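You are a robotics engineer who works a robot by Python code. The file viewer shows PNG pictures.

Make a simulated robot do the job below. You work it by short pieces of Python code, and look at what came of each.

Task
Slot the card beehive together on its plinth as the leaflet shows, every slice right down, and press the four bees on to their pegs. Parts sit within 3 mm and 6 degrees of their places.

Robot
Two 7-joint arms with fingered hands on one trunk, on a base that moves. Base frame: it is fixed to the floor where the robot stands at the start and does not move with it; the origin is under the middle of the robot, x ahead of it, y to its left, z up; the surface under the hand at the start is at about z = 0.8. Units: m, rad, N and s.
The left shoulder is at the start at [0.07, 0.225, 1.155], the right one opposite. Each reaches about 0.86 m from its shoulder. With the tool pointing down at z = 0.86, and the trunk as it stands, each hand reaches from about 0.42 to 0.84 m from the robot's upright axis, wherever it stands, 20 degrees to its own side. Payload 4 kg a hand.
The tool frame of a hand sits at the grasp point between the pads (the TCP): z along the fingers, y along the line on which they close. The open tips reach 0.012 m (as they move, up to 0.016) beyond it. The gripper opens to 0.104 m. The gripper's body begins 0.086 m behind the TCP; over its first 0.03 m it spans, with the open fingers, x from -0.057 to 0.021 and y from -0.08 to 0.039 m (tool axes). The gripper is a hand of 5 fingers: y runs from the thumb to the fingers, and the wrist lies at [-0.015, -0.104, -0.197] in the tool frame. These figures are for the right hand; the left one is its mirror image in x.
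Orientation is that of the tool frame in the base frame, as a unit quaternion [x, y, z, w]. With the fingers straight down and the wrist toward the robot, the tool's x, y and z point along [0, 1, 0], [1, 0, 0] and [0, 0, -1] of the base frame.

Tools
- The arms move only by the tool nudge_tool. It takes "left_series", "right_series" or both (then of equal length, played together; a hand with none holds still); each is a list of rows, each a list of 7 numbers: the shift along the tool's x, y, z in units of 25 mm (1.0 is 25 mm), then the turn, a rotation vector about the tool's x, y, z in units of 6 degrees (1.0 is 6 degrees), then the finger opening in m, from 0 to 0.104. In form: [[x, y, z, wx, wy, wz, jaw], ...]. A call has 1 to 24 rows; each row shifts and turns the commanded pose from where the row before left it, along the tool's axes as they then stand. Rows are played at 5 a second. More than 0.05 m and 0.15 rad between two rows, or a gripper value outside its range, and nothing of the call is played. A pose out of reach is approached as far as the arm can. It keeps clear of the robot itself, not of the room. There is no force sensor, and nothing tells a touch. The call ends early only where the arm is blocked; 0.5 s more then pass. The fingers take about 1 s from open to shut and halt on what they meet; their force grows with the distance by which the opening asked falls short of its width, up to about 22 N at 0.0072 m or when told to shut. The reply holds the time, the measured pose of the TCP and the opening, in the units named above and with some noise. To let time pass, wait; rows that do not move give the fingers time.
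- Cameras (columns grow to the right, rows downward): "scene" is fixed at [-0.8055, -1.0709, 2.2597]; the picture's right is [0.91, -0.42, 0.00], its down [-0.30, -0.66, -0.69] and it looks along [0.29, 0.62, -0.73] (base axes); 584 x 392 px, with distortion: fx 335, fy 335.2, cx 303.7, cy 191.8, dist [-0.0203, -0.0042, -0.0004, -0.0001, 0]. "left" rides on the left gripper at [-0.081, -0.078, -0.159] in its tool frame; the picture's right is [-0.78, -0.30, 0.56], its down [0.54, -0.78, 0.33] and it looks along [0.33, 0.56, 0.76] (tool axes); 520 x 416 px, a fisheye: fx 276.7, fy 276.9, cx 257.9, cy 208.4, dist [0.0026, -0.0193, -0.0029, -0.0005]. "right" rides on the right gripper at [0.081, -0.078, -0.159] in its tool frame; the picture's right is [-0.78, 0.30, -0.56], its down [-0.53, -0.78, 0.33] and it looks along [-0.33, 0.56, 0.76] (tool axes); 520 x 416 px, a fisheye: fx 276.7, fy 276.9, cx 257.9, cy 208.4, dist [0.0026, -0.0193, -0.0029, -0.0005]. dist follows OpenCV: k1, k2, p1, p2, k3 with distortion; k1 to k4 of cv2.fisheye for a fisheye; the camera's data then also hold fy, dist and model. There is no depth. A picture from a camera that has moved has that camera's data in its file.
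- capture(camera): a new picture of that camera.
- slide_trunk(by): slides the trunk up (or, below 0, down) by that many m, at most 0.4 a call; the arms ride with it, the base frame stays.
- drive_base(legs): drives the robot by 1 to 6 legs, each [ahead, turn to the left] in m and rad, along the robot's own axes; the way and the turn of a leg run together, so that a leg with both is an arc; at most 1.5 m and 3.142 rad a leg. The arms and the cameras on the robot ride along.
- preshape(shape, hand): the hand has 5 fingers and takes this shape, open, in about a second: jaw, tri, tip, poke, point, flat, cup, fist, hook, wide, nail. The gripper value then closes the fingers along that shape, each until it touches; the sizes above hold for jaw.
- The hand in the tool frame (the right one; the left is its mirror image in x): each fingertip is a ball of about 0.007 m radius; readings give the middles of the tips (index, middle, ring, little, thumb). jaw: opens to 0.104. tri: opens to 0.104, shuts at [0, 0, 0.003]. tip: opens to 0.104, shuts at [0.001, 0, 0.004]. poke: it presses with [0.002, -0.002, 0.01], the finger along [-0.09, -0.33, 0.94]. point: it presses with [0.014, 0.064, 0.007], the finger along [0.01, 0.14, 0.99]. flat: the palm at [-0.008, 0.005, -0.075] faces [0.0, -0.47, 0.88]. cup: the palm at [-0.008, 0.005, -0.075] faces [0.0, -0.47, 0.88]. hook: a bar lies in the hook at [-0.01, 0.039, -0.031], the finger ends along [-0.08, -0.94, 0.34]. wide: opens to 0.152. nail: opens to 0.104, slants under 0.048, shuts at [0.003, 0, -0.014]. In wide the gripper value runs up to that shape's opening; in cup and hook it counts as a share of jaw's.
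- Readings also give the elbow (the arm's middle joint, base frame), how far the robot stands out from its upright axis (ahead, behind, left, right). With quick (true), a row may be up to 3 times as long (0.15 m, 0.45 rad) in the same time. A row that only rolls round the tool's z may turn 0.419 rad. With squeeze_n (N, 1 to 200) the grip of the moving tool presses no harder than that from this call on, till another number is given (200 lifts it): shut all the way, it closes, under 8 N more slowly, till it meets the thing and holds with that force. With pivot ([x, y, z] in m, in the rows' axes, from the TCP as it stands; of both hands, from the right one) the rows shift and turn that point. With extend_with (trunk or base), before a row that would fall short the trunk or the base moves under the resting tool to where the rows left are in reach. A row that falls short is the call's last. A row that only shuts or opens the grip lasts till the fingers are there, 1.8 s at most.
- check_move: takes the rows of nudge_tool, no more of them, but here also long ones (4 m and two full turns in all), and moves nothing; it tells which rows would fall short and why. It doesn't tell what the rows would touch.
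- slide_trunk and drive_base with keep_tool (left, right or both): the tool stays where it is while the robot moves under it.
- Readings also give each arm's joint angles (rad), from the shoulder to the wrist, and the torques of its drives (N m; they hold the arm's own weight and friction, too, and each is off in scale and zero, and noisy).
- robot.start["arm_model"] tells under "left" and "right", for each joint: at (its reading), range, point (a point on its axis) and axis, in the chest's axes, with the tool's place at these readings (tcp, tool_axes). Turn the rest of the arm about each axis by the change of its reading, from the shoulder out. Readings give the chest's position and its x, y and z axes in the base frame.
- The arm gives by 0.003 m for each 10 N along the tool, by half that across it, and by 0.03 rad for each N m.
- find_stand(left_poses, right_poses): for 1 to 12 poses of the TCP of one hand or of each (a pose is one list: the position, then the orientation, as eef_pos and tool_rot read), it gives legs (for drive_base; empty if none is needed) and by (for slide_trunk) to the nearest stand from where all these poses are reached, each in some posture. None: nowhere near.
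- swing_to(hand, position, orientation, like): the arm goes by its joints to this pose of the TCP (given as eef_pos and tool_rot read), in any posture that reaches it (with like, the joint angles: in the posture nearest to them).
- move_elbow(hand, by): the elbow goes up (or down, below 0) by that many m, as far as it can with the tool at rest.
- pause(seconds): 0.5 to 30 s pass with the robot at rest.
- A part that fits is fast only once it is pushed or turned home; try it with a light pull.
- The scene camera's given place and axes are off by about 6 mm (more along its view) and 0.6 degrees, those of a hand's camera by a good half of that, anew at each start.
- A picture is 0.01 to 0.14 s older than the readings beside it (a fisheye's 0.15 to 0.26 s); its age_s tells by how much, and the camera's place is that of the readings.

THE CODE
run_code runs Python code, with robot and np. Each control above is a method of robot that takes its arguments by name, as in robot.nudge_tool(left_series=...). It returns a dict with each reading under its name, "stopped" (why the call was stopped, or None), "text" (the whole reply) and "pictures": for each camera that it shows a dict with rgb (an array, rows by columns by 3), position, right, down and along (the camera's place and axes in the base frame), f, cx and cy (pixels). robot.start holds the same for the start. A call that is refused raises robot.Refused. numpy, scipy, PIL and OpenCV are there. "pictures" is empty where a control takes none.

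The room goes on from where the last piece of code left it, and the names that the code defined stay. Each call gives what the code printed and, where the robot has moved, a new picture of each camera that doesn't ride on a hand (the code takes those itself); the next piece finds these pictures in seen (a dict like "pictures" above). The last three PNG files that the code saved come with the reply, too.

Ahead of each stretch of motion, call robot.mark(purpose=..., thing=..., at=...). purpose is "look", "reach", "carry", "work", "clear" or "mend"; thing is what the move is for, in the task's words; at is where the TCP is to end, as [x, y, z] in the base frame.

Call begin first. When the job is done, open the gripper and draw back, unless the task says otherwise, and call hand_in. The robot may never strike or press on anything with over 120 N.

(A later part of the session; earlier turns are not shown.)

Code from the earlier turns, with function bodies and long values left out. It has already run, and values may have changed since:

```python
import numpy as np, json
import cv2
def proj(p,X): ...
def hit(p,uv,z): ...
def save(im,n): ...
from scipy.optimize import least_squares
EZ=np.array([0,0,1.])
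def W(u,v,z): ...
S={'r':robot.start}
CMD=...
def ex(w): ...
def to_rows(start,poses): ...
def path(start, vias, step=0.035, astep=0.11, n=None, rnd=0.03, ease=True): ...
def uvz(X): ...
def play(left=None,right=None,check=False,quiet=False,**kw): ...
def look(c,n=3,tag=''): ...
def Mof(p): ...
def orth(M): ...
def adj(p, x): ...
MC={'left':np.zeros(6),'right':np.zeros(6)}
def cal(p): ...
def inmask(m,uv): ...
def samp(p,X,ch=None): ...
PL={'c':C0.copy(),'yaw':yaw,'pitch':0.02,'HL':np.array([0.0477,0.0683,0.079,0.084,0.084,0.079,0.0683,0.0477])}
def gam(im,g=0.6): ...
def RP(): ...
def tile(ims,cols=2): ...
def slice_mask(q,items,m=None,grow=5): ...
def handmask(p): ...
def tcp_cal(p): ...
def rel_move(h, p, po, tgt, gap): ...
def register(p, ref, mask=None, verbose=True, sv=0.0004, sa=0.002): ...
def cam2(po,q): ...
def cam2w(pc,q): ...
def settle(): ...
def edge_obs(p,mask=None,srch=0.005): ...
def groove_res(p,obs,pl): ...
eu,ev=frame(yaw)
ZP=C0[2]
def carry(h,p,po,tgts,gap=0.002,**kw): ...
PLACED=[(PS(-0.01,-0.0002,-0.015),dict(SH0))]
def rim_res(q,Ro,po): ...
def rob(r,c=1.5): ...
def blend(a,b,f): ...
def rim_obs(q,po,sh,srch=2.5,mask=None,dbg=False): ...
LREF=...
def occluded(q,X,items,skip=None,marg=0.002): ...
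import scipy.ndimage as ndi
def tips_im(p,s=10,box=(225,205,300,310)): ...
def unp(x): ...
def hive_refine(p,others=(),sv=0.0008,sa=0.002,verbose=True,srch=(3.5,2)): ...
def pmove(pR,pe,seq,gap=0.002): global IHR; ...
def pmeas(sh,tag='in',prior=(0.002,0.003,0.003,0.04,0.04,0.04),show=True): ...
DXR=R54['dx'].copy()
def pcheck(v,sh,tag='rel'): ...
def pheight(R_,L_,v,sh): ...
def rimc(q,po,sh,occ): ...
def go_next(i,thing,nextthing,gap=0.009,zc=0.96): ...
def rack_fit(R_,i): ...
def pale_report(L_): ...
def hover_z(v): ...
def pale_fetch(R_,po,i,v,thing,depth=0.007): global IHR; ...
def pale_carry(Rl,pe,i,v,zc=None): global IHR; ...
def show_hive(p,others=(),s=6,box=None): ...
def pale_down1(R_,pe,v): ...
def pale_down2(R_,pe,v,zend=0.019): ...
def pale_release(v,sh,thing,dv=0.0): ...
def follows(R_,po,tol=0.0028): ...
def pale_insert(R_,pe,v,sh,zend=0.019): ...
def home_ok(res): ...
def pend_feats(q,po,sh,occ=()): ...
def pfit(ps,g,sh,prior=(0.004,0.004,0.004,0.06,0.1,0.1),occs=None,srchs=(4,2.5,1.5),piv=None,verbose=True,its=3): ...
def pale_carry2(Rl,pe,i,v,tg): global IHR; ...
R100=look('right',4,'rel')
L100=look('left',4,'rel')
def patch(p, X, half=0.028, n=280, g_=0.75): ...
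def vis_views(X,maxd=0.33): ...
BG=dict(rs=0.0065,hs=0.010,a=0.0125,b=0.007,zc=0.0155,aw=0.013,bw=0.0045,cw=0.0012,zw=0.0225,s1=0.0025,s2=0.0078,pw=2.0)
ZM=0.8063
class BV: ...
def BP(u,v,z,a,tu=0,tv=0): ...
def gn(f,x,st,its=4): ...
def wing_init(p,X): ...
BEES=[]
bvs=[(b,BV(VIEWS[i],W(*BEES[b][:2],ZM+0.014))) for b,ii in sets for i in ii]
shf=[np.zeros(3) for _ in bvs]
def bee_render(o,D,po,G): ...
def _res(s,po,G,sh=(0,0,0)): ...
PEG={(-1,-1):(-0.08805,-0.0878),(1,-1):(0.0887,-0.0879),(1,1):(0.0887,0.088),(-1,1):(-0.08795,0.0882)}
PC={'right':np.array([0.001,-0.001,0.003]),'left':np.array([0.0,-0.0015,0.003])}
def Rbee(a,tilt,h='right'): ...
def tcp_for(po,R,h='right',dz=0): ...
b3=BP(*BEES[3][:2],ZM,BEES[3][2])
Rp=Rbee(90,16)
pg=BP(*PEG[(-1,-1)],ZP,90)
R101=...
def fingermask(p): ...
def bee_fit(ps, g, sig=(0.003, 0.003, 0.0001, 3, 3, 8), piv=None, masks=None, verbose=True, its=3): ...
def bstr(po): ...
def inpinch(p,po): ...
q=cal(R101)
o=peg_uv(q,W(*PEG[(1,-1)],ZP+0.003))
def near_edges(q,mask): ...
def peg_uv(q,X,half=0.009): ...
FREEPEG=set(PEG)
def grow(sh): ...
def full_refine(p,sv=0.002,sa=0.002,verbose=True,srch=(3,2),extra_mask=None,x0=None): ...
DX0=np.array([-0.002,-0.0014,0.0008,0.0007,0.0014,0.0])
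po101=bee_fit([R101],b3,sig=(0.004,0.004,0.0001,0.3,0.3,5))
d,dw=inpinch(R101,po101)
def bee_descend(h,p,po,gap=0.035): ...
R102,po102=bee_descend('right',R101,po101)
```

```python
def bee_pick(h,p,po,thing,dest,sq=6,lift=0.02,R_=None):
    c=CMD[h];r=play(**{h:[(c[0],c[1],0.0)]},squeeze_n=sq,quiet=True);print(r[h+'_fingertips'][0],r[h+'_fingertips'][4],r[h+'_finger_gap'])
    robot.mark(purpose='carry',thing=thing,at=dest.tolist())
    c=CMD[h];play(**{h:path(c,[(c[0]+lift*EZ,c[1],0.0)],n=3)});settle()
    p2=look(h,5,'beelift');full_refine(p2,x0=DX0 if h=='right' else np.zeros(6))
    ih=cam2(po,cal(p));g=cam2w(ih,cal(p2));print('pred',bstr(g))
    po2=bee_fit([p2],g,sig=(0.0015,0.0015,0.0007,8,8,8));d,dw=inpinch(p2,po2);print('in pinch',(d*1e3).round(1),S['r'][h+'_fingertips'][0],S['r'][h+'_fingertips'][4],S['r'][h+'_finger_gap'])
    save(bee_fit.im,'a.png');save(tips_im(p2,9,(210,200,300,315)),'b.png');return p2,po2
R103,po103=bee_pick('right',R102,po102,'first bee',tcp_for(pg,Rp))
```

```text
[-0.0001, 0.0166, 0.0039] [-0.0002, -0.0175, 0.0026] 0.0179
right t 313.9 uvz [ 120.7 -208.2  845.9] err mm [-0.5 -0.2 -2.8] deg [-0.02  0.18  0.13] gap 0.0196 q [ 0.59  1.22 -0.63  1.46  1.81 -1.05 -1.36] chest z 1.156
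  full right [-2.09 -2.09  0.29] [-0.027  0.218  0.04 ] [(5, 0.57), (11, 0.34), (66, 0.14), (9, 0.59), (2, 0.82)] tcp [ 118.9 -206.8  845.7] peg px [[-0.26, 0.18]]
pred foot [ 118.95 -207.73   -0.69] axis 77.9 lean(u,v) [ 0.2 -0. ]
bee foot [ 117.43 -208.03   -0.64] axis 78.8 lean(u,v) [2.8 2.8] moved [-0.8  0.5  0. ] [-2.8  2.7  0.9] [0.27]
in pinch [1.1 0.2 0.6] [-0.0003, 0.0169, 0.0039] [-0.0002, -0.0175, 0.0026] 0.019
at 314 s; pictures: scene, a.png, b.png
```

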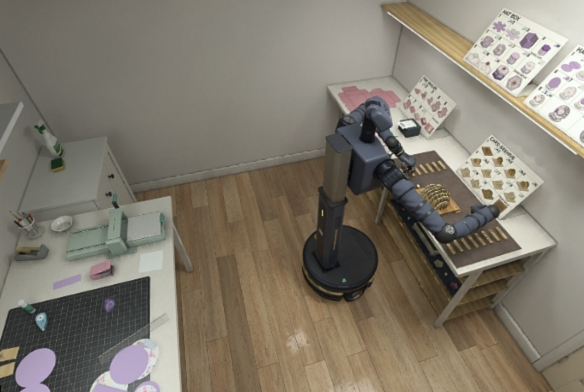

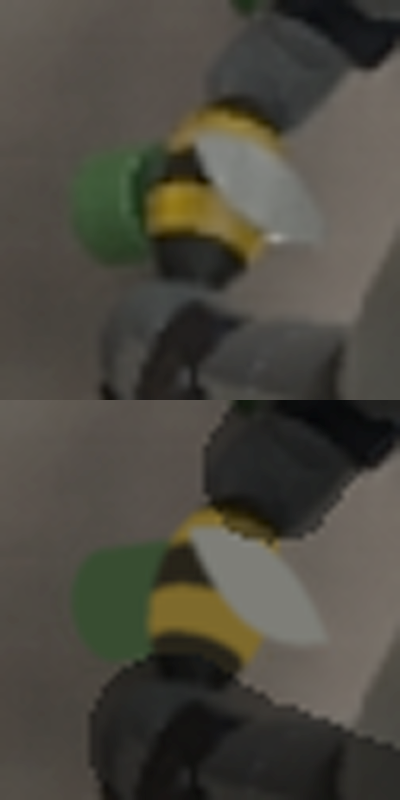

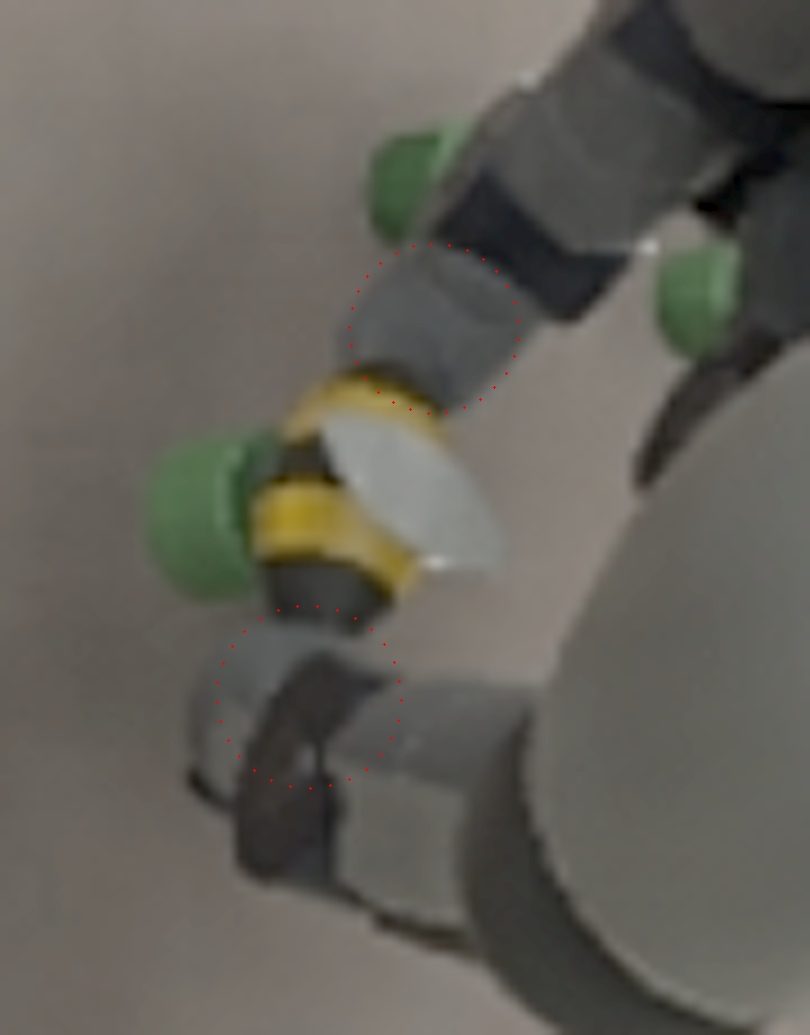

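```python
b3f=BP(0.1193,-0.208,ZM,77.7)
vv=[BV(p,b3f[0]+0.013*EZ,mask=fingermask(p)) for p in(R101,R102)]+[v for b,v in bvs[8:]][3:];pp_=[b3f]*2+[BP(*BEES[3][:2],ZM,77.7)]*5;sh_=[np.zeros(3)]*2+shf[11:]
keys=['rs','hs','a','b','zc','aw','bw','zw','s1','s2'];G_=dict(BG)
for rnd in range(2):
    for k,v in enumerate(vv):
        M=orth(Mof(v.q))[:,:2];v.prep(pp_[k],G_,sh_[k],grow=2);x=gn(lambda x:v.res(pp_[k],G_,M@x),M.T@sh_[k],[0.0003]*2,3);sh_[k]=M@x;v.prep(pp_[k],G_,sh_[k],grow=2)
    def f(x):
        G=dict(G_,**dict(zip(keys,x[:10])));return np.concatenate([v.res(pp_[k],G,sh_[k]+orth(Mof(v.q))[:,:2]@x[10+2*k:12+2*k])*(1.5 if k<2 else 1) for k,v in enumerate(vv)])
    x=gn(f,[G_[k] for k in keys]+[0]*14,[0.0003]*24,3);G_.update(dict(zip(keys,x[:10])));sh_=[s+orth(Mof(v.q))[:,:2]@x[10+2*k:12+2*k] for k,(s,v) in enumerate(zip(sh_,vv))]
    print({k:round(float(G_[k]*1e3),1) for k in keys})
print((np.array(sh_)@RP()*1e3).round(1))
save(np.hstack([np.vstack([gam(cv2.resize(np.clip(a,0,255).astype(np.uint8),(220,220),interpolation=cv2.INTER_CUBIC),0.75) for a in(v.I,v.img(pp_[k],G_,sh_[k]))]) for k,v in enumerate(vv)]),'a.png')
BGold=dict(BG);BG.update(G_)
a=bee_fit([R102],po102,sig=(0.002,0.002,0.0001,8,8,8),masks=[fingermask(R103)]);b=bee_fit([R103],po103,sig=(0.002,0.002,0.0001,8,8,8))
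```

```text
{'rs': 6.9, 'hs': 7.9, 'a': 12.5, 'b': 6.9, 'zc': 16.2, 'aw': 12.5, 'bw': 4.4, 'zw': 22.7, 's1': 2.5, 's2': 7.7}
{'rs': 7.0, 'hs': 7.0, 'a': 12.6, 'b': 6.9, 'zc': 16.4, 'aw': 12.4, 'bw': 4.4, 'zw': 22.9, 's1': 2.4, 's2': 7.7}
[[ 0.2  0.   0.3]
 [ 0.   0.3  0.2]
 [-0.3 -0.2 -0.5]
 [-0.6 -0.5 -0.2]
 [-0.2 -0.9  0.3]
 [-0.3 -2.3  0.8]
 [ 0.6 -0.2  0.5]]
bee foot [ 118.73 -208.03  -20.03] axis 78.7 lean(u,v) [ 1.3 -0.9] moved [-0.5 -0.2  0. ] [0.8 1.  0.6] [0.21]
bee foot [ 117.36 -208.04   -0.66] axis 79.5 lean(u,v) [1.8 2.1] moved [-0.4 -0.2 -0. ] [ 0.7 -1.   0.7] [0.24]
at 314 s; pictures: a.png
```

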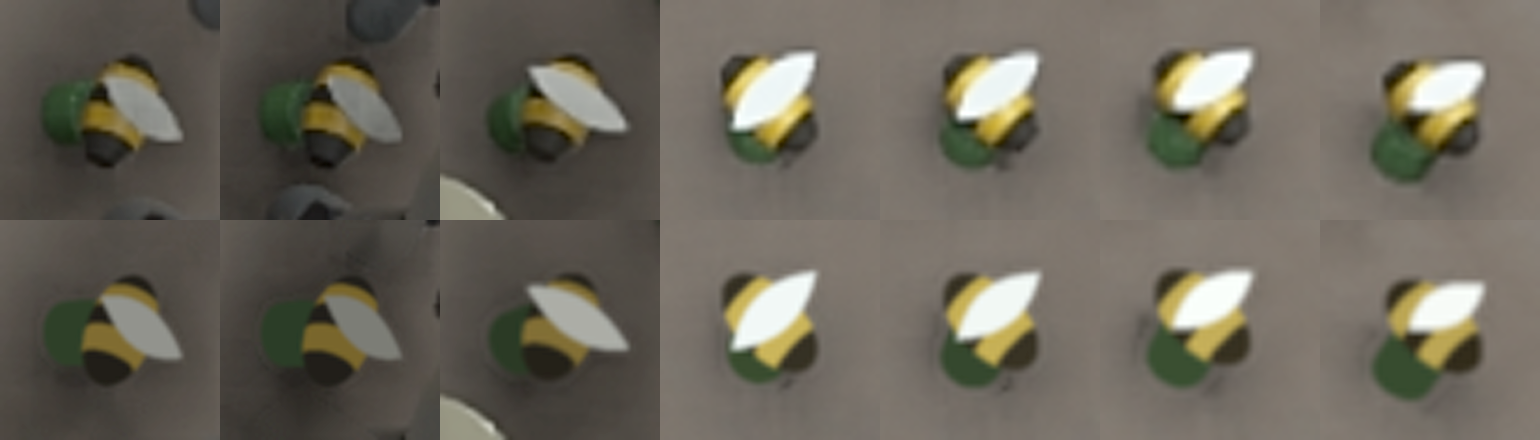

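```python
BG['hs']=0.0085
def BPz(k,z,a=90,du=0,dv=0): return BP(PEG[k][0]+du,PEG[k][1]+dv,ZP+z,a)
def setlean(u,v,z,a,lu,lv): return BP(u,v,ZP+z,a,-lv,lu)
pe=setlean(0.1178,-0.208,-0.0007,79,1.1,2.5);print(bstr(pe))
IHB=cam2(pe,cal(R103));k1=(-1,-1)
tg=[BP(0.06,-0.185,ZP+0.022,82),BP(-0.07,-0.14,ZP+0.028,89),BPz(k1,0.021,dv=-0.008),BPz(k1,0.0135)]
ps=carry('right',R103,pe,tg,gap=0.0,rnd=0.025,step=0.032)
r=robot.check_move(right_series=to_rows(CMD['right'],ps));print(len(ps),r['text'][:100])
def bee_look(h,k,tag='peg',other=True):
    p=look(h,5,tag);FREEPEG.discard(k);full_refine(p,x0=DX0 if h=='right' else np.zeros(6));FREEPEG.add(k)
    p2=None
    if other: p2=look('left',6,tag);register(p2,LREF,verbose=False)
    g=cam2w(IHB,cal(p));print('pred',bstr(g));return p,p2,g
if 'every row' in r['text']:
    play(right=ps);settle()
    R104,L104,g=bee_look('right',k1)
    po104=bee_fit([R104,L104],g,sig=(0.0015,0.0015,0.0015,5,5,5),masks=[fingermask(R104),np.ones((416,520),np.uint8)])
    save(bee_fit.im,'a.png');save(tile([patch(p,W(*PEG[k1],ZP+0.015),0.028,560) for p in(R104,L104)]),'b.png');save(cv2.resize(R104['rgb'],None,fx=2,fy=2),'c.png')
```

```text
foot [ 117.8 -208.    -0.7] axis 79.0 lean(u,v) [1.1 2.5]
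11 every row is in reach
right fingertips at the last pose, as now bent (base frame): [[0.354, -0.27, 0
right t 317.0 uvz [-85.2 -87.3 861.1] err mm [ 0.1  1.2 -1.9] deg [ 0.08 -0.05 -0.1 ] gap 0.019 q [ 0.15  1.77 -0.7   2.31  1.97 -0.39 -1.28] chest z 1.155
  full right [-2.84 -0.63  0.3 ] [ 0.136  0.031 -0.001] [(3, 0.19), (16, 0.29), 0, (37, 0.28), (4, 0.61)] tcp [-86.3 -85.5 859.3] peg px [[-0.14, -0.17], [-0.36, 0.01]]
pred foot [-86.89 -85.84  12.88] axis 90.0 lean(u,v) [-0.1 -0.3]
bee foot [-87.36 -86.22  13.5 ] axis 91.7 lean(u,v) [-0.6 -0.8] moved [-0.6 -0.5  0.6] [ 0.5 -0.5  1.7] [0.22, 0.2]
at 317 s; pictures: scene, a.png, b.png, c.png
```

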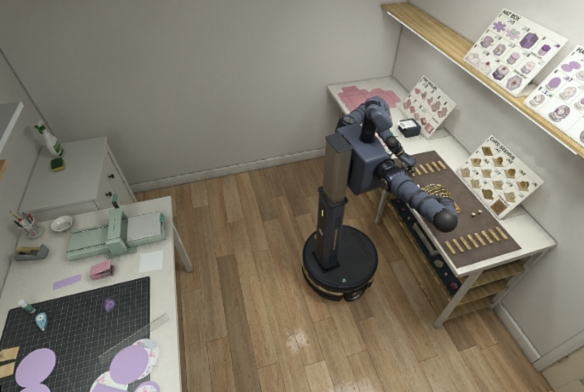

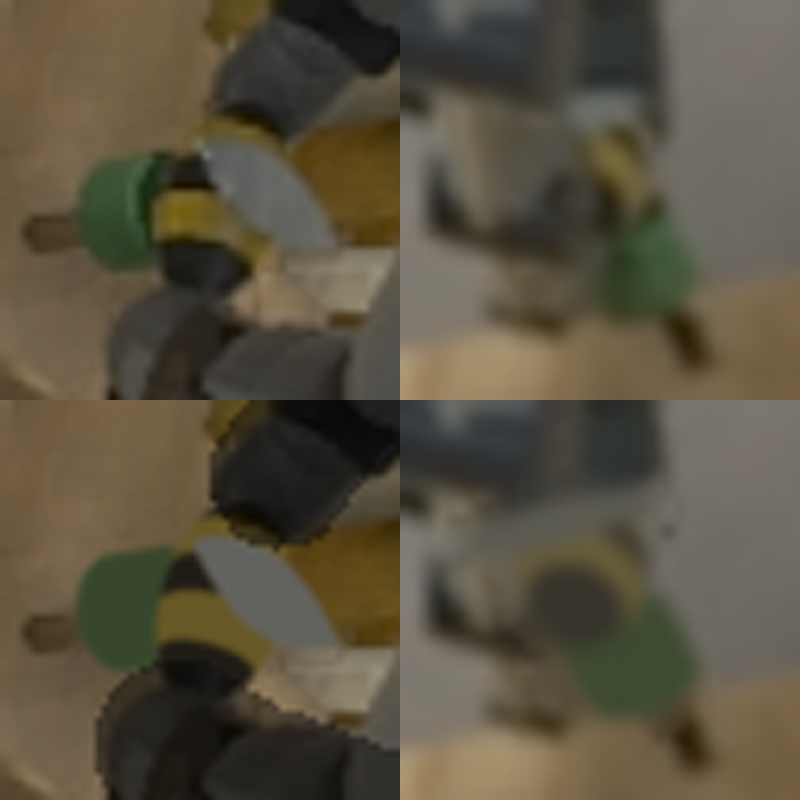

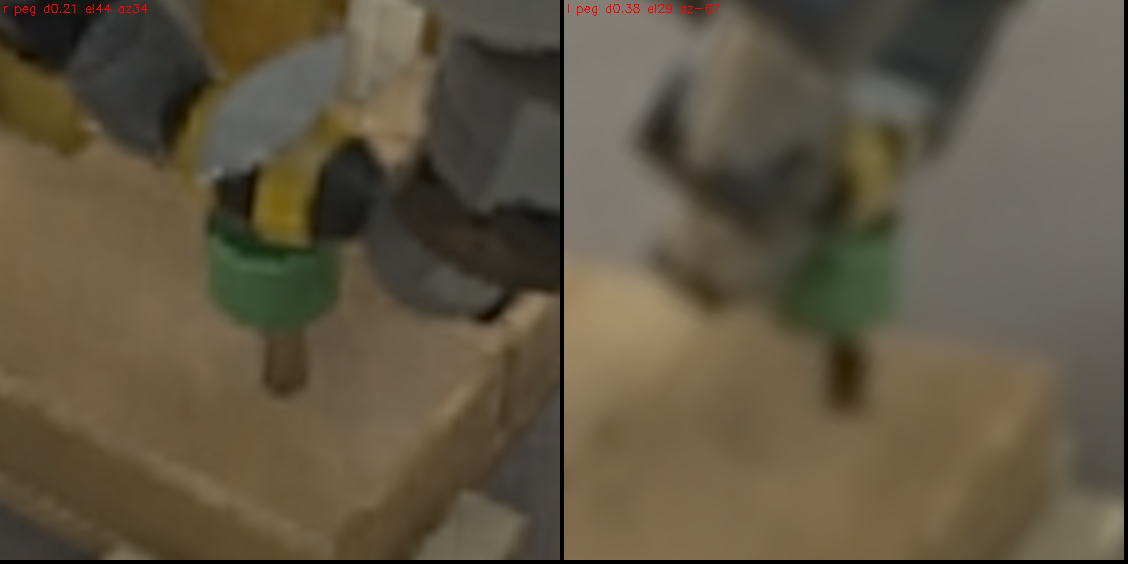

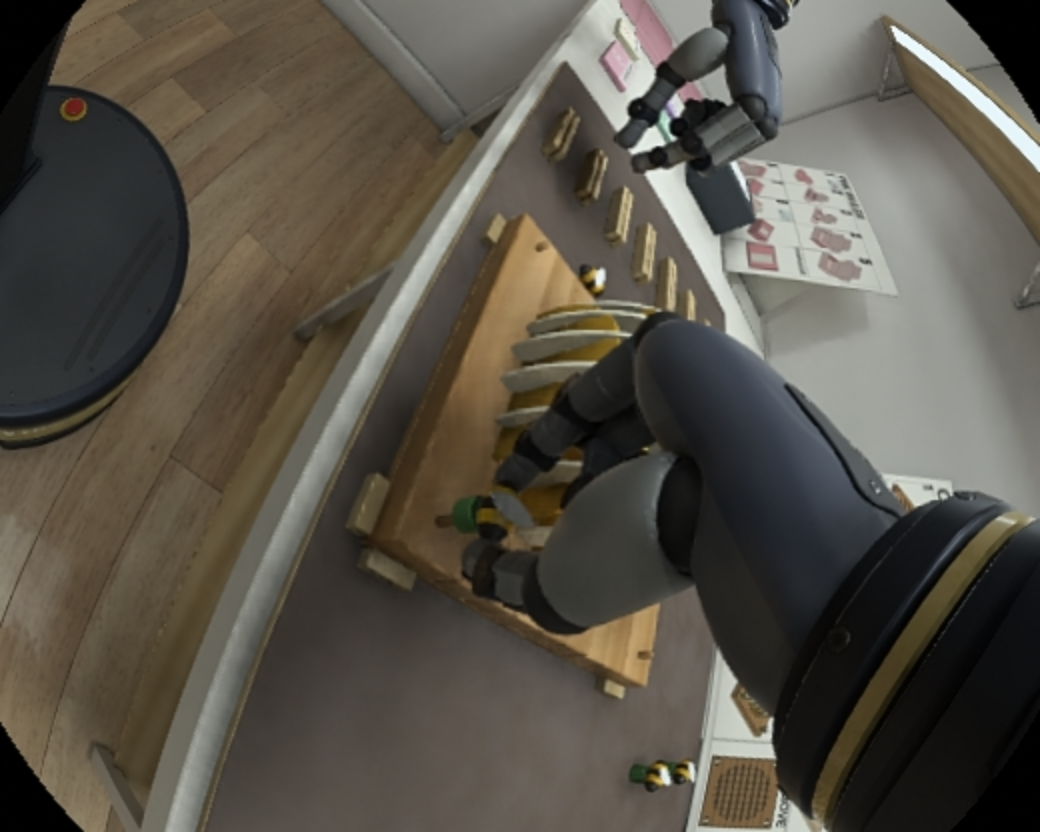

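```python
def bmove(h,p,pe,seq,**kw):
    global IHB
    IHB=cam2(pe,cal(p));r=play(**{h:[rel_move(h,p,pe,t,0.0) for t in seq]},**kw);settle();r=S['r'];print(r[h+'_fingertips'][0],r[h+'_fingertips'][4],r[h+'_joint torques'])
pe=setlean(-0.0873,-0.0861,0.0134,91,-0.4,-0.6)
print(S['r']['right_fingertips'][0],S['r']['right_fingertips'][4],S['r']['right_joint torques'])
bmove('right',R104,pe,[blend(pe,BPz(k1,0.0105),0.7),BPz(k1,0.0098),BPz(k1,0.0075),BPz(k1,0.0052),BPz(k1,0.0035)])
R105,L105,g=bee_look('right',k1)
ONE=np.ones((416,520),np.uint8)
po105=bee_fit([R105,L105],g,sig=(0.0015,0.0015,0.002,6,6,5),masks=[fingermask(R105),ONE])
save(bee_fit.im,'a.png');save(tile([patch(p,W(*PEG[k1],ZP+0.015),0.028,560) for p in(R105,L105)]),'b.png')
```

```text
[-0.0003, 0.0169, 0.0039] [-0.0002, -0.0175, 0.0026] [5.34, 11.21, 5.38, 0.61, 0.31, 0.59, 0.07]
right t 318.7 uvz [-83.8 -89.5 851.9] err mm [ 1.9  0.2 -1.2] deg [ 0.23  0.09 -0.08] gap 0.0177 q [ 0.11  1.75 -0.68  2.31  1.89 -0.38 -1.22] chest z 1.155
[-0.0006, 0.0172, 0.0056] [-0.0005, -0.0187, 0.0029] [4.77, 11.79, 4.95, 0.17, 0.22, 0.63, 0.02]
  full right [-2.52 -2.09  0.63] [0.14  0.034 0.063] [(3, 0.28), (13, 0.33), 0, (46, 0.34), (4, 0.6)] tcp [-86.7 -87.4 849.6] peg px [[-0.15, -0.22], [-0.17, 0.09]]
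pred foot [-87.88 -88.28   3.74] axis 90.0 lean(u,v) [0.1 0.1]
bee foot [-88.7  -88.63   3.99] axis 91.0 lean(u,v) [ 2.1 -0.7] moved [-0.3 -0.6  0.2] [0.8 1.9 1.1] [0.21, 0.18]
at 319 s; pictures: scene, a.png, b.png
```

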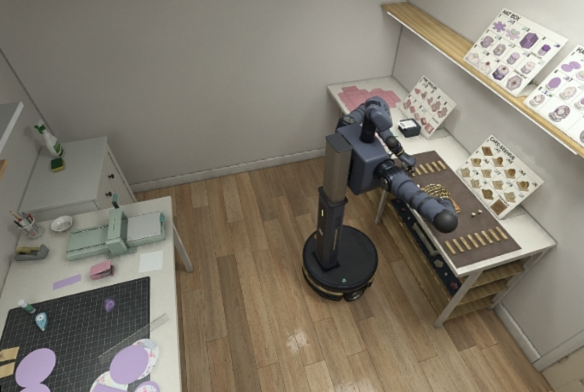

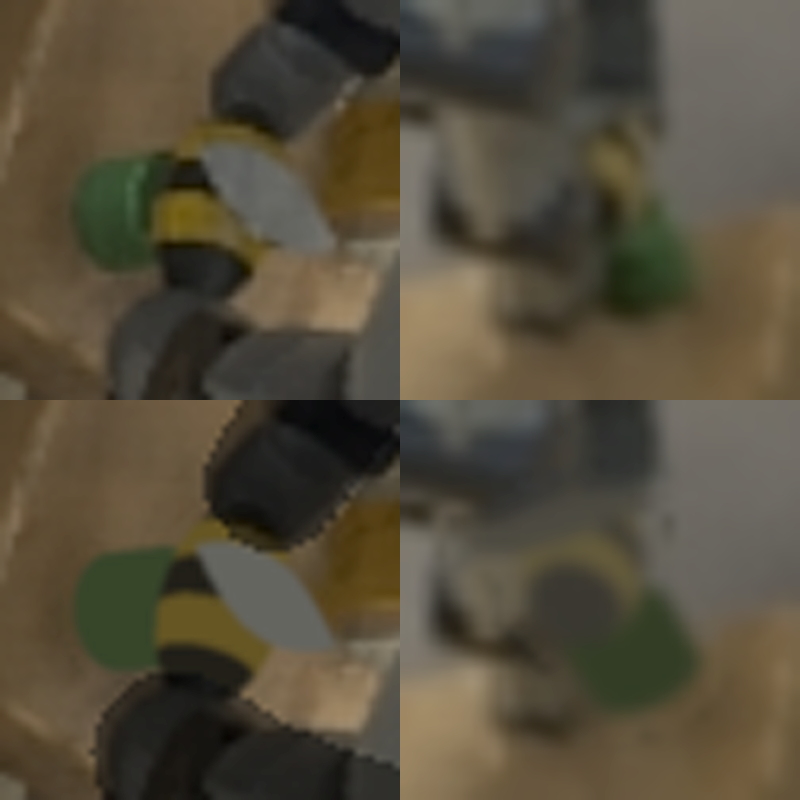

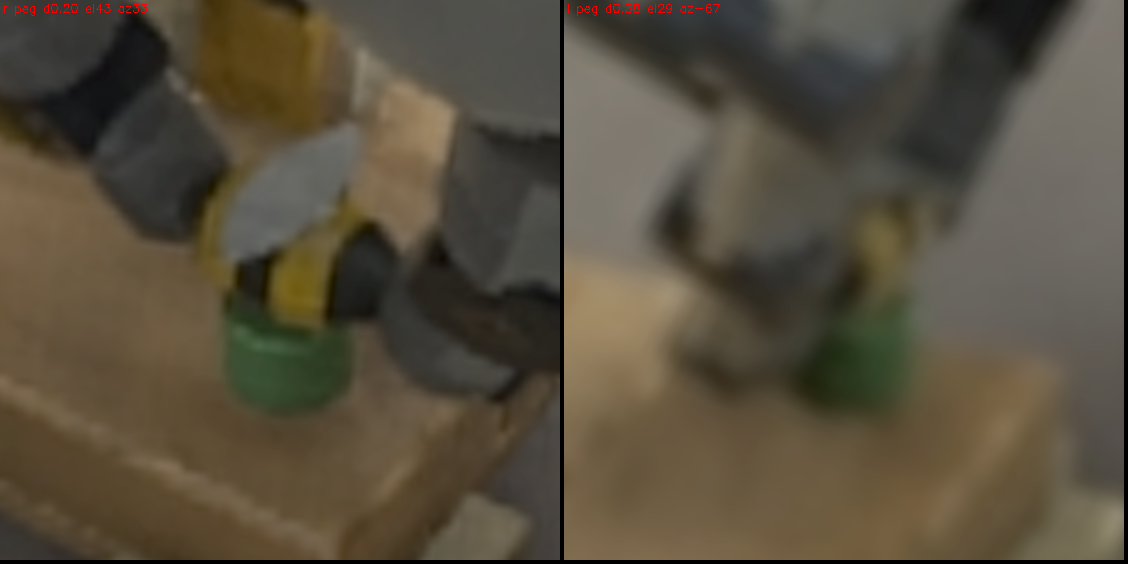

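```python
robot.mark(purpose='work',thing='first bee',at=tcp_for(pg,Rp).tolist())
pe=setlean(-0.0881,-0.0883,0.0039,90.5,0.8,-0.3)
bmove('right',R105,pe,[BPz(k1,0.0015),BPz(k1,-0.001),BPz(k1,-0.003)])
R106,L106,g=bee_look('right',k1)
po106=bee_fit([R106,L106],BPz(k1,0.001),sig=(0.001,0.001,0.003,6,6,5),masks=[fingermask(R106),ONE]);print(inpinch(R106,po106)[0]*1e3)
save(bee_fit.im,'a.png');save(tile([patch(p,W(*PEG[k1],ZP+0.015),0.028,560) for p in(R106,L106)]),'b.png')
```

```text
right t 320.3 uvz [-84.4 -88.4 845.7] err mm [ 1.7  0.8 -0.5] deg [ 0.24 -0.06 -0.57] gap 0.0189 q [ 0.08  1.75 -0.68  2.31  1.81 -0.34 -1.15] chest z 1.155
[0.0001, 0.0155, 0.0043] [-0.0001, -0.019, 0.003] [3.8, 10.71, 4.56, 1.35, 0.26, 0.44, 0.14]
  full right [-2.47 -1.42  0.6 ] [ 0.073 -0.017 -0.049] [(3, 0.67), (13, 0.34), 0, (61, 0.4), (4, 0.72)] tcp [-86.7 -87.  843.5] peg px [[-0.22, -0.05], [-0.31, 0.21]]
pred foot [-87.83 -87.95  -2.22] axis 89.7 lean(u,v) [-0.1 -0. ]
bee foot [-88.4  -88.37   1.94] axis 89.6 lean(u,v) [-0.3  0.4] moved [-0.4 -0.5  0.9] [-0.4 -0.3 -0.4] [0.2, 0.16]
[ 0.51305366  0.9364937  -5.30469601]
at 321 s; pictures: scene, a.png, b.png
```

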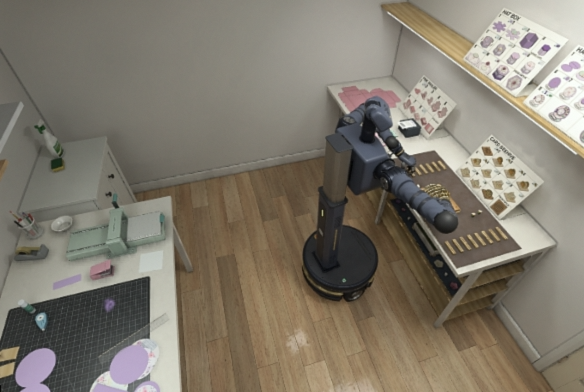

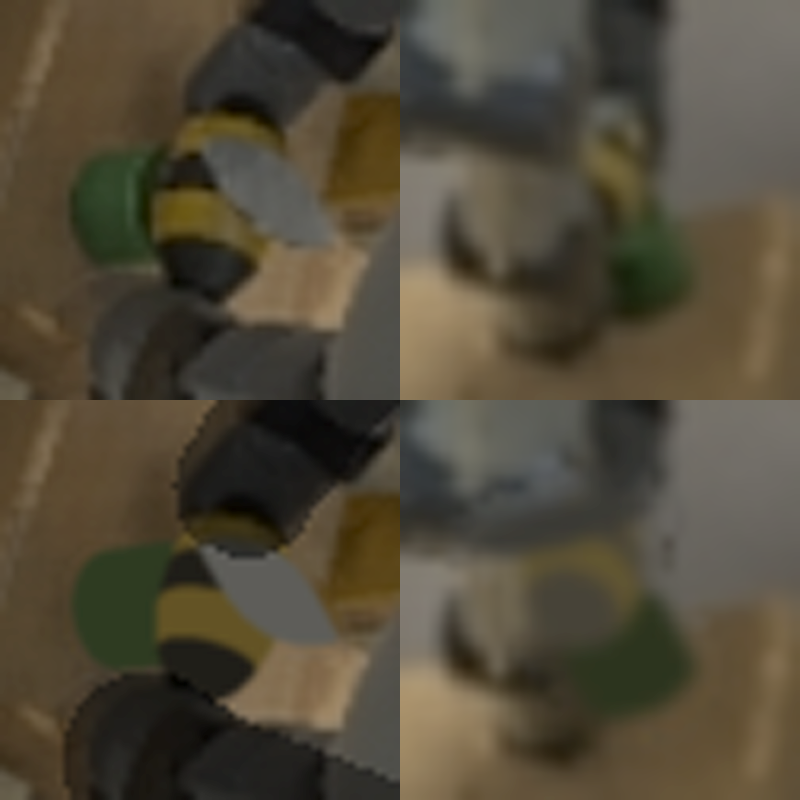

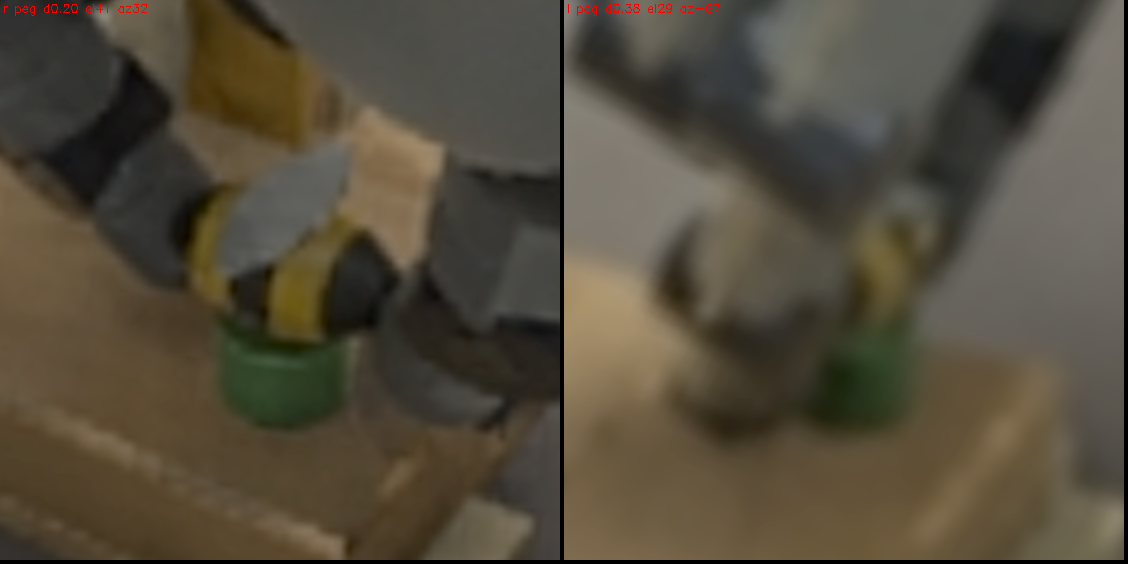

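```python
import inspect
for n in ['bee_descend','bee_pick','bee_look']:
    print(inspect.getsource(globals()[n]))
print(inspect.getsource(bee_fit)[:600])
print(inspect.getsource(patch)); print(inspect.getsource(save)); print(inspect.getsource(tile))
print(PC, CMD['right'][0], uvz(CMD['right'][0]), CMD['right'][2])
print(bstr(po106))
print(S['r']['text'])
from PIL import Image
Image.fromarray(np.hstack([R106['rgb'],L106['rgb']]).astype(np.uint8)).resize((1560,624)).save('a.png')
```

```text
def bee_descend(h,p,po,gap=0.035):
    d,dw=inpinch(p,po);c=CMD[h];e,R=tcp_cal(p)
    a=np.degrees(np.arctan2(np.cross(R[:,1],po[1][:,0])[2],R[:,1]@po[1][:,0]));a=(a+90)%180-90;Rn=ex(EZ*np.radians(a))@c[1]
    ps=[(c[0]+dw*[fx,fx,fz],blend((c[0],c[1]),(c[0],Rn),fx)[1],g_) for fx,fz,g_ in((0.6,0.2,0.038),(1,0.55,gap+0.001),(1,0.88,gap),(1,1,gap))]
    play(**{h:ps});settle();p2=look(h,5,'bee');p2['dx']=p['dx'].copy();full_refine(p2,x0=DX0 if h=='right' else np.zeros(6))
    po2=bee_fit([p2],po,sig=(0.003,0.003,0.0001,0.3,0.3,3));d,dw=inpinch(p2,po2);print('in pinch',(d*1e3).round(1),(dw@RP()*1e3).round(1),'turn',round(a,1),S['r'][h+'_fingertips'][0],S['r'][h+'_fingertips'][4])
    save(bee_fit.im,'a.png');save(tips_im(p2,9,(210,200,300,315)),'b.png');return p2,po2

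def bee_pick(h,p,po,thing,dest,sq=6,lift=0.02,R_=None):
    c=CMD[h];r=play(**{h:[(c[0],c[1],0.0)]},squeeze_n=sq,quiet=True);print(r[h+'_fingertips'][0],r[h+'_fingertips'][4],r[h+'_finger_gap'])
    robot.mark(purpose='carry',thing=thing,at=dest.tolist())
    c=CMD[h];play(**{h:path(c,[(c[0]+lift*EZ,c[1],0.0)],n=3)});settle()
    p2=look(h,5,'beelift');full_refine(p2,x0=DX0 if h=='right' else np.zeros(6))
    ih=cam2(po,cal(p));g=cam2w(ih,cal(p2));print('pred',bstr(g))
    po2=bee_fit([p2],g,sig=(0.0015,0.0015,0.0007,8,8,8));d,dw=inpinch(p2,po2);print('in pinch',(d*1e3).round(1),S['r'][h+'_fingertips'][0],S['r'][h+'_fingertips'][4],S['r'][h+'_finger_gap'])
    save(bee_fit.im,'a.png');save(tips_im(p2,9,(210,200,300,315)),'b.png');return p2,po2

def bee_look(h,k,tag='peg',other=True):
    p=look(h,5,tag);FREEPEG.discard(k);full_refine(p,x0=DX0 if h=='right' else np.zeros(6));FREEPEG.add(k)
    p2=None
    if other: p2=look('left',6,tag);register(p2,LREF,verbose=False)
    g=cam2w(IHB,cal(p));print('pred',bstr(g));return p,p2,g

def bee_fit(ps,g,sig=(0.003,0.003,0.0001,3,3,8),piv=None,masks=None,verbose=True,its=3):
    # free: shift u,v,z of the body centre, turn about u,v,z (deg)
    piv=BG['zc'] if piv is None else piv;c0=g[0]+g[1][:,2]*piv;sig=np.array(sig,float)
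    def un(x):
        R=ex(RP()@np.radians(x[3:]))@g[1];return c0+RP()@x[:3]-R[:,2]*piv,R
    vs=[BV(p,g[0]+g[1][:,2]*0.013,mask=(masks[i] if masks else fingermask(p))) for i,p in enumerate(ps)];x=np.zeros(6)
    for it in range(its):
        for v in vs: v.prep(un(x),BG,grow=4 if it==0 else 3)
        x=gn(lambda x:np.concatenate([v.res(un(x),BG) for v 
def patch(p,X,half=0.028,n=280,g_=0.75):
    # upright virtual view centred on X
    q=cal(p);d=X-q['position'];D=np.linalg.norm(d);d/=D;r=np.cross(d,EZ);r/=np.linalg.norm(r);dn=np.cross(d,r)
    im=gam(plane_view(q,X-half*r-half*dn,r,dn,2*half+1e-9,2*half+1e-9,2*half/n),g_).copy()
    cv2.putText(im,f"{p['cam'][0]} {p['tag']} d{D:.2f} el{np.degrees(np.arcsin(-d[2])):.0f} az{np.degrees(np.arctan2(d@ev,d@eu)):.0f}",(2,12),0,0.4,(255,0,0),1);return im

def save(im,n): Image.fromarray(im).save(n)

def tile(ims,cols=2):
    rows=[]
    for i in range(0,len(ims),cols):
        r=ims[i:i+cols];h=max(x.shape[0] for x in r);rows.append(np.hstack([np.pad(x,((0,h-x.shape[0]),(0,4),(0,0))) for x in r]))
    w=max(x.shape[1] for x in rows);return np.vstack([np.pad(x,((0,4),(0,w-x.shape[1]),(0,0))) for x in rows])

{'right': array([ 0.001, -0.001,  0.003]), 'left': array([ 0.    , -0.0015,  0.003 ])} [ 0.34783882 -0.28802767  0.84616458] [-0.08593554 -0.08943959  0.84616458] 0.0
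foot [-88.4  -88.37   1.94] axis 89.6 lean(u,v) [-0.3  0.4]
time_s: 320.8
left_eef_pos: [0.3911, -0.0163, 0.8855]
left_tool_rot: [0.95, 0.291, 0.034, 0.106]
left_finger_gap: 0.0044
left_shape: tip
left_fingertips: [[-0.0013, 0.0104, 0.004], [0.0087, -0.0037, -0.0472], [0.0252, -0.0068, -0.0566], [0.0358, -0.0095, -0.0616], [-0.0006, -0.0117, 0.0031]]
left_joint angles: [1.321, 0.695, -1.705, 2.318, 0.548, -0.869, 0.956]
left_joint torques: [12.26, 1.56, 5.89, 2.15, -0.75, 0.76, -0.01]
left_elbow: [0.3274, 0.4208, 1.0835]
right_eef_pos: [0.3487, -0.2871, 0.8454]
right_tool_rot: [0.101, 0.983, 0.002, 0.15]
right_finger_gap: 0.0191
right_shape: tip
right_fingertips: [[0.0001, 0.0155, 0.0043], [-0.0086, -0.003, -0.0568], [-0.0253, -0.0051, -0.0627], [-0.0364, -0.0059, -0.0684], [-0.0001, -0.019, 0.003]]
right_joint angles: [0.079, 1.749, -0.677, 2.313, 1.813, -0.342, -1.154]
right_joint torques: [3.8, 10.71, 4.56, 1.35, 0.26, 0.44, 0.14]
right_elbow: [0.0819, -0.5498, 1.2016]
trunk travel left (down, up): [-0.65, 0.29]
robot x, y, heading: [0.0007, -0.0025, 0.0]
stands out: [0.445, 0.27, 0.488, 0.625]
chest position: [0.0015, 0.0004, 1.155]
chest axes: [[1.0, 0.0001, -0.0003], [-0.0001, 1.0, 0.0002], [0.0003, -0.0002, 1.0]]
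at 321 s; pictures: a.png
```

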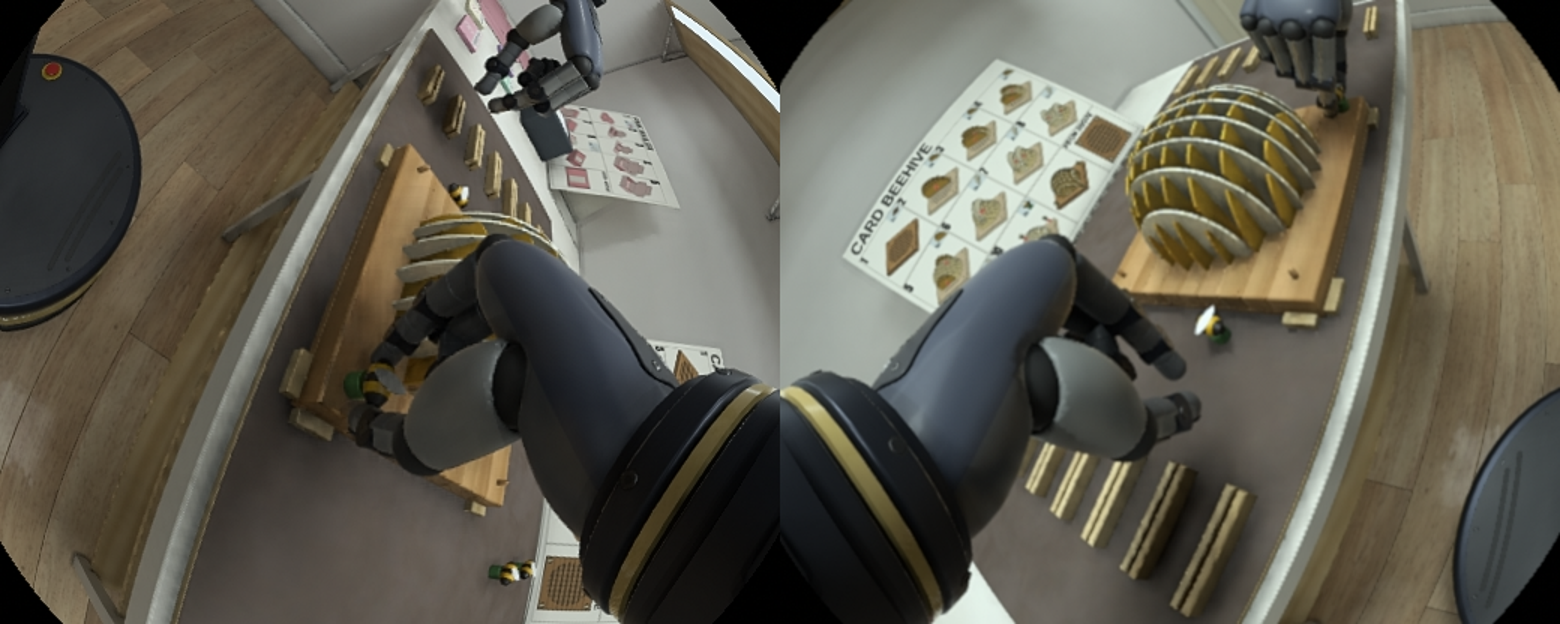

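```python
X=po106[0]+0.012*EZ
save(tile([patch(R106,X,0.028,560),patch(L106,X,0.028,560)]),'a.png')
e,R=tcp_cal(R106);print(uvz(e)*1e3, RP().T@R)
ft=np.array(R106['read']['right_fingertips'])
for f in ft: print((uvz(e+R@f)*1e3).round(1))
```

```text
[-86.67321722 -87.0222035  843.51378657] [[-0.95374808  0.0606812   0.29441874]
 [ 0.0688566   0.99747357  0.01747157]
 [-0.29261472  0.03693615 -0.9555168 ]]
[-84.6 -71.5 839.9]
[-95.4 -91.6 900.2]
[-81.3 -94.9 910.6]
[-72.5 -96.6 919.3]
[ -86.8 -105.9  840. ]
at 321 s; pictures: a.png
```

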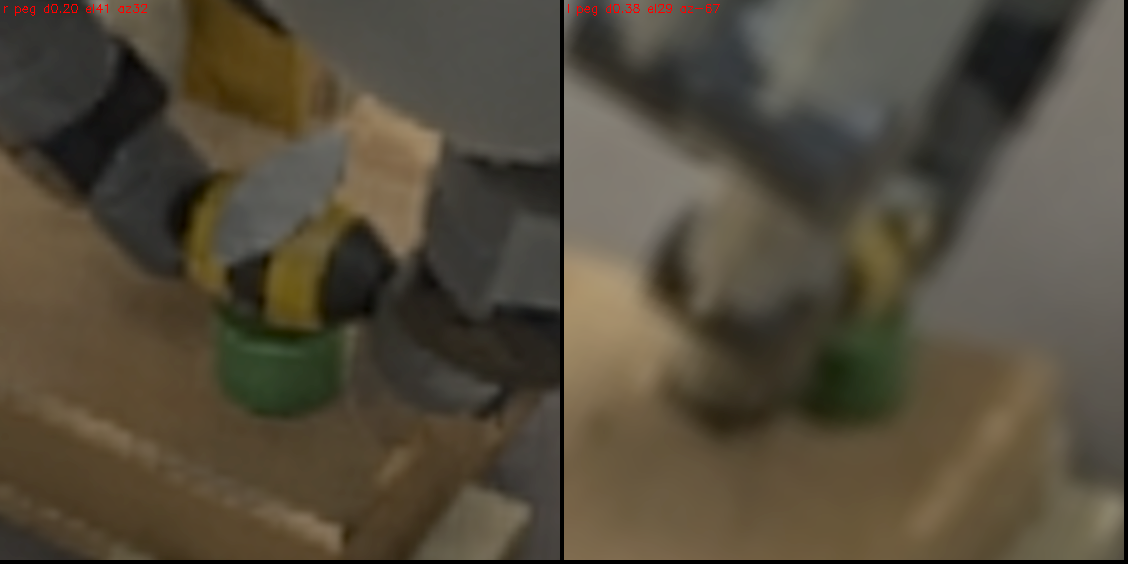

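```python
k1=(-1,-1)
robot.mark(purpose='work',thing='first bee',at=W(*PEG[k1],ZP+0.024).tolist())
c=CMD['right']
top=c[0]+0.0225*EZ-0.0015*eu+0.0005*ev
ps=[(c[0],c[1],0.033),(c[0]+0.006*EZ,c[1],0.033),(c[0]+0.017*EZ-0.001*eu,c[1],0.033),(top,c[1],0.028),(top,c[1],0.0)]
play(right=ps,squeeze_n=200);settle()
pR=look('right',5,'overbee');FREEPEG.discard(k1);full_refine(pR,x0=DX0)
pL=look('left',6,'overbee');register(pL,LREF,verbose=False)
po=bee_fit([pR,pL],po106,sig=(0.001,0.001,0.0015,3,3,5),masks=[fingermask(pR),ONE])
e,R=tcp_cal(pR);ft=np.array(pR['read']['right_fingertips']);print(ft[0],ft[4],pR['read']['right_finger_gap'],pR['read']['right_joint torques'])
for f in ft[[0,4]]: print((uvz(e+R@f)*1e3).round(1))
print(inpinch(pR,po)[1]@RP()*1e3)
X=po[0]+0.02*EZ
save(tile([patch(pR,X,0.03,560),patch(pL,X,0.03,560)]),'a.png');save(bee_fit.im,'b.png')
R107,L107,po107=pR,pL,po
```

```text
right t 324.3 uvz [-86.3 -87.5 866.7] err mm [ 1.3  1.2 -2. ] deg [ 0.22 -0.06 -0.46] gap 0.0 q [ 0.1   1.82 -0.66  2.35  1.92 -0.34 -1.2 ] chest z 1.157
  full right [-1.8  -1.38  0.74] [0.115 0.066 0.024] [(3, 0.29), (23, 0.31), 0, (59, 0.32), (4, 0.89)] tcp [-88.3 -86.7 865.6] peg px [[-0.15, -0.17], [-0.51, 0.21]]
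bee foot [-88.57 -88.19   1.72] axis 92.0 lean(u,v) [ 0.9 -0.2] moved [ 0.2  0.  -0.2] [0.6 1.2 2.4] [0.22, 0.16]
[0.0017 0.0022 0.0037] [-0.0028 -0.0046  0.0027] 0.0 [4.73, 11.15, 4.77, 0.92, 0.23, 0.71, -0.03]
[-88.7 -84.3 861.6]
[-85.1 -91.4 863.7]
[ -0.5920562    0.08751948 -17.96149066]
at 325 s; pictures: scene, a.png, b.png
```

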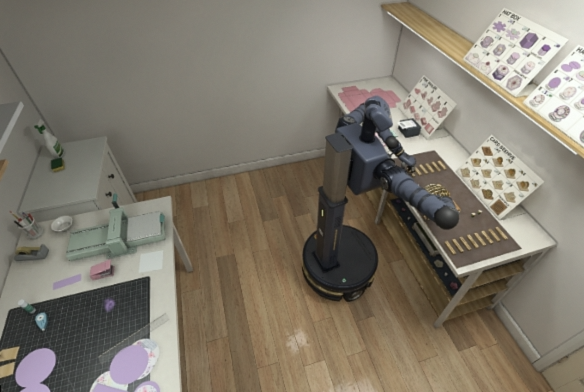

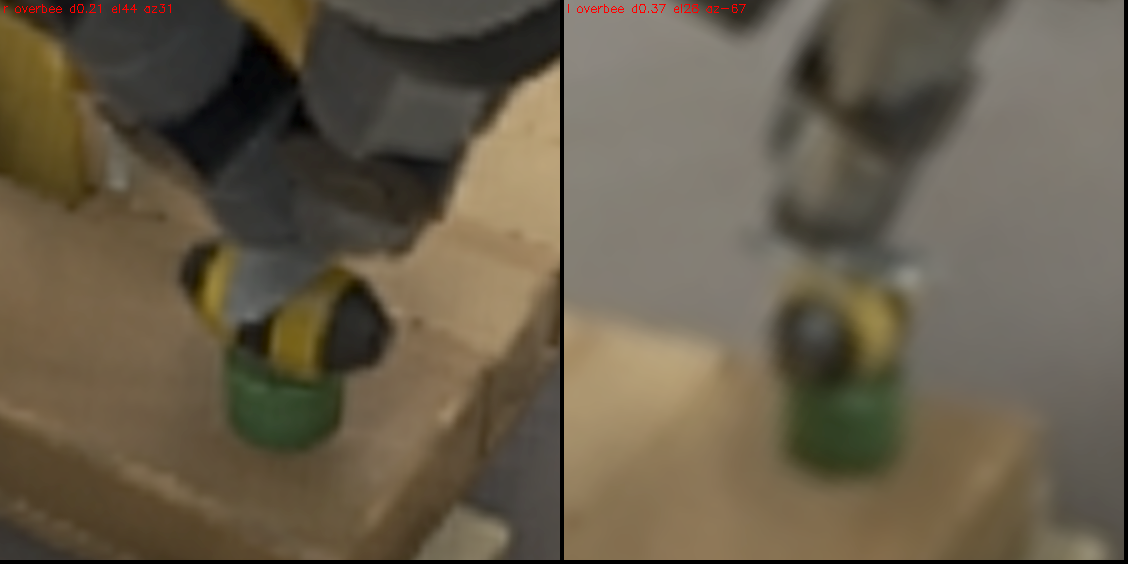

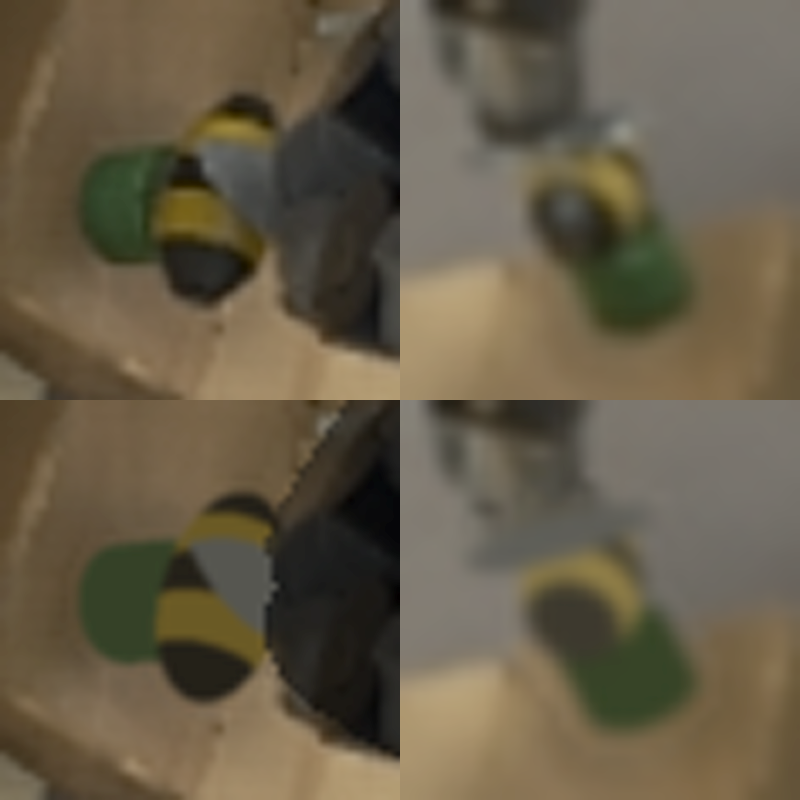

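```python
c=CMD['right'];top1=list(c)
ps=[(c[0]-d*EZ-0.0003*eu,c[1],0.0) for d in (0.003,0.0055,0.0075,0.009,0.0105,0.011)]
play(right=ps);settle()
def bee_chk(g,other=True,tag='press',h='right',sig=(0.001,0.001,0.002,3,3,5)):
    pR=look(h,5,tag);full_refine(pR,x0=DX0 if h=='right' else np.zeros(6));ps=[pR];ms=[fingermask(pR)]
    if other:
        pL=look('left',6,tag);register(pL,LREF,verbose=False);ps.append(pL);ms.append(ONE)
    po=bee_fit(ps,g,sig=sig,masks=ms)
    e,R=tcp_cal(pR);ft=np.array(pR['read'][h+'_fingertips']);print(ft[0],ft[4],pR['read'][h+'_finger_gap'],pR['read'][h+'_joint torques'])
    print('tips',[(uvz(e+R@f)*1e3).round(1) for f in ft[[0,4]]],'in pinch',(inpinch(pR,po)[1]@RP()*1e3).round(1))
    X=po[0]+0.02*EZ
    save(tile([patch(p,X,0.03,560) for p in ps]),'a.png');save(bee_fit.im,'b.png')
    return ps,po
ps108,po108=bee_chk(po107)
```

```text
right t 326.7 uvz [-87.6 -87.5 861.7] err mm [0.4 1.4 4. ] deg [ 0.18 -0.28 -0.35] gap 0.0 q [ 0.08  1.8  -0.65  2.34  1.88 -0.33 -1.18] chest z 1.157
  full right [-2.54 -1.04  0.43] [0.142 0.05  0.035] [(3, 0.46), (22, 0.27), 0, (51, 0.34), (4, 0.44)] tcp [-89.4 -86.1 860.1] peg px [[-0.02, 0.04], [-0.36, 0.07]]
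bee foot [-88.81 -88.38   1.89] axis 89.7 lean(u,v) [1.4 0.1] moved [-0.1 -0.1  0.2] [-0.4  0.5 -2.3] [0.18, 0.15]
[ 0.0042 -0.008   0.0001] [-0.0077  0.0003  0.0004] 0.0 [2.09, 9.84, 2.52, -0.31, -0.08, 0.2, 0.03]
tips [array([-93.8, -93.8, 858.5]), array([-81.9, -86.3, 862. ])] in pinch [  0.2   2.1 -15.4]
at 333 s; pictures: scene, a.png, b.png
```

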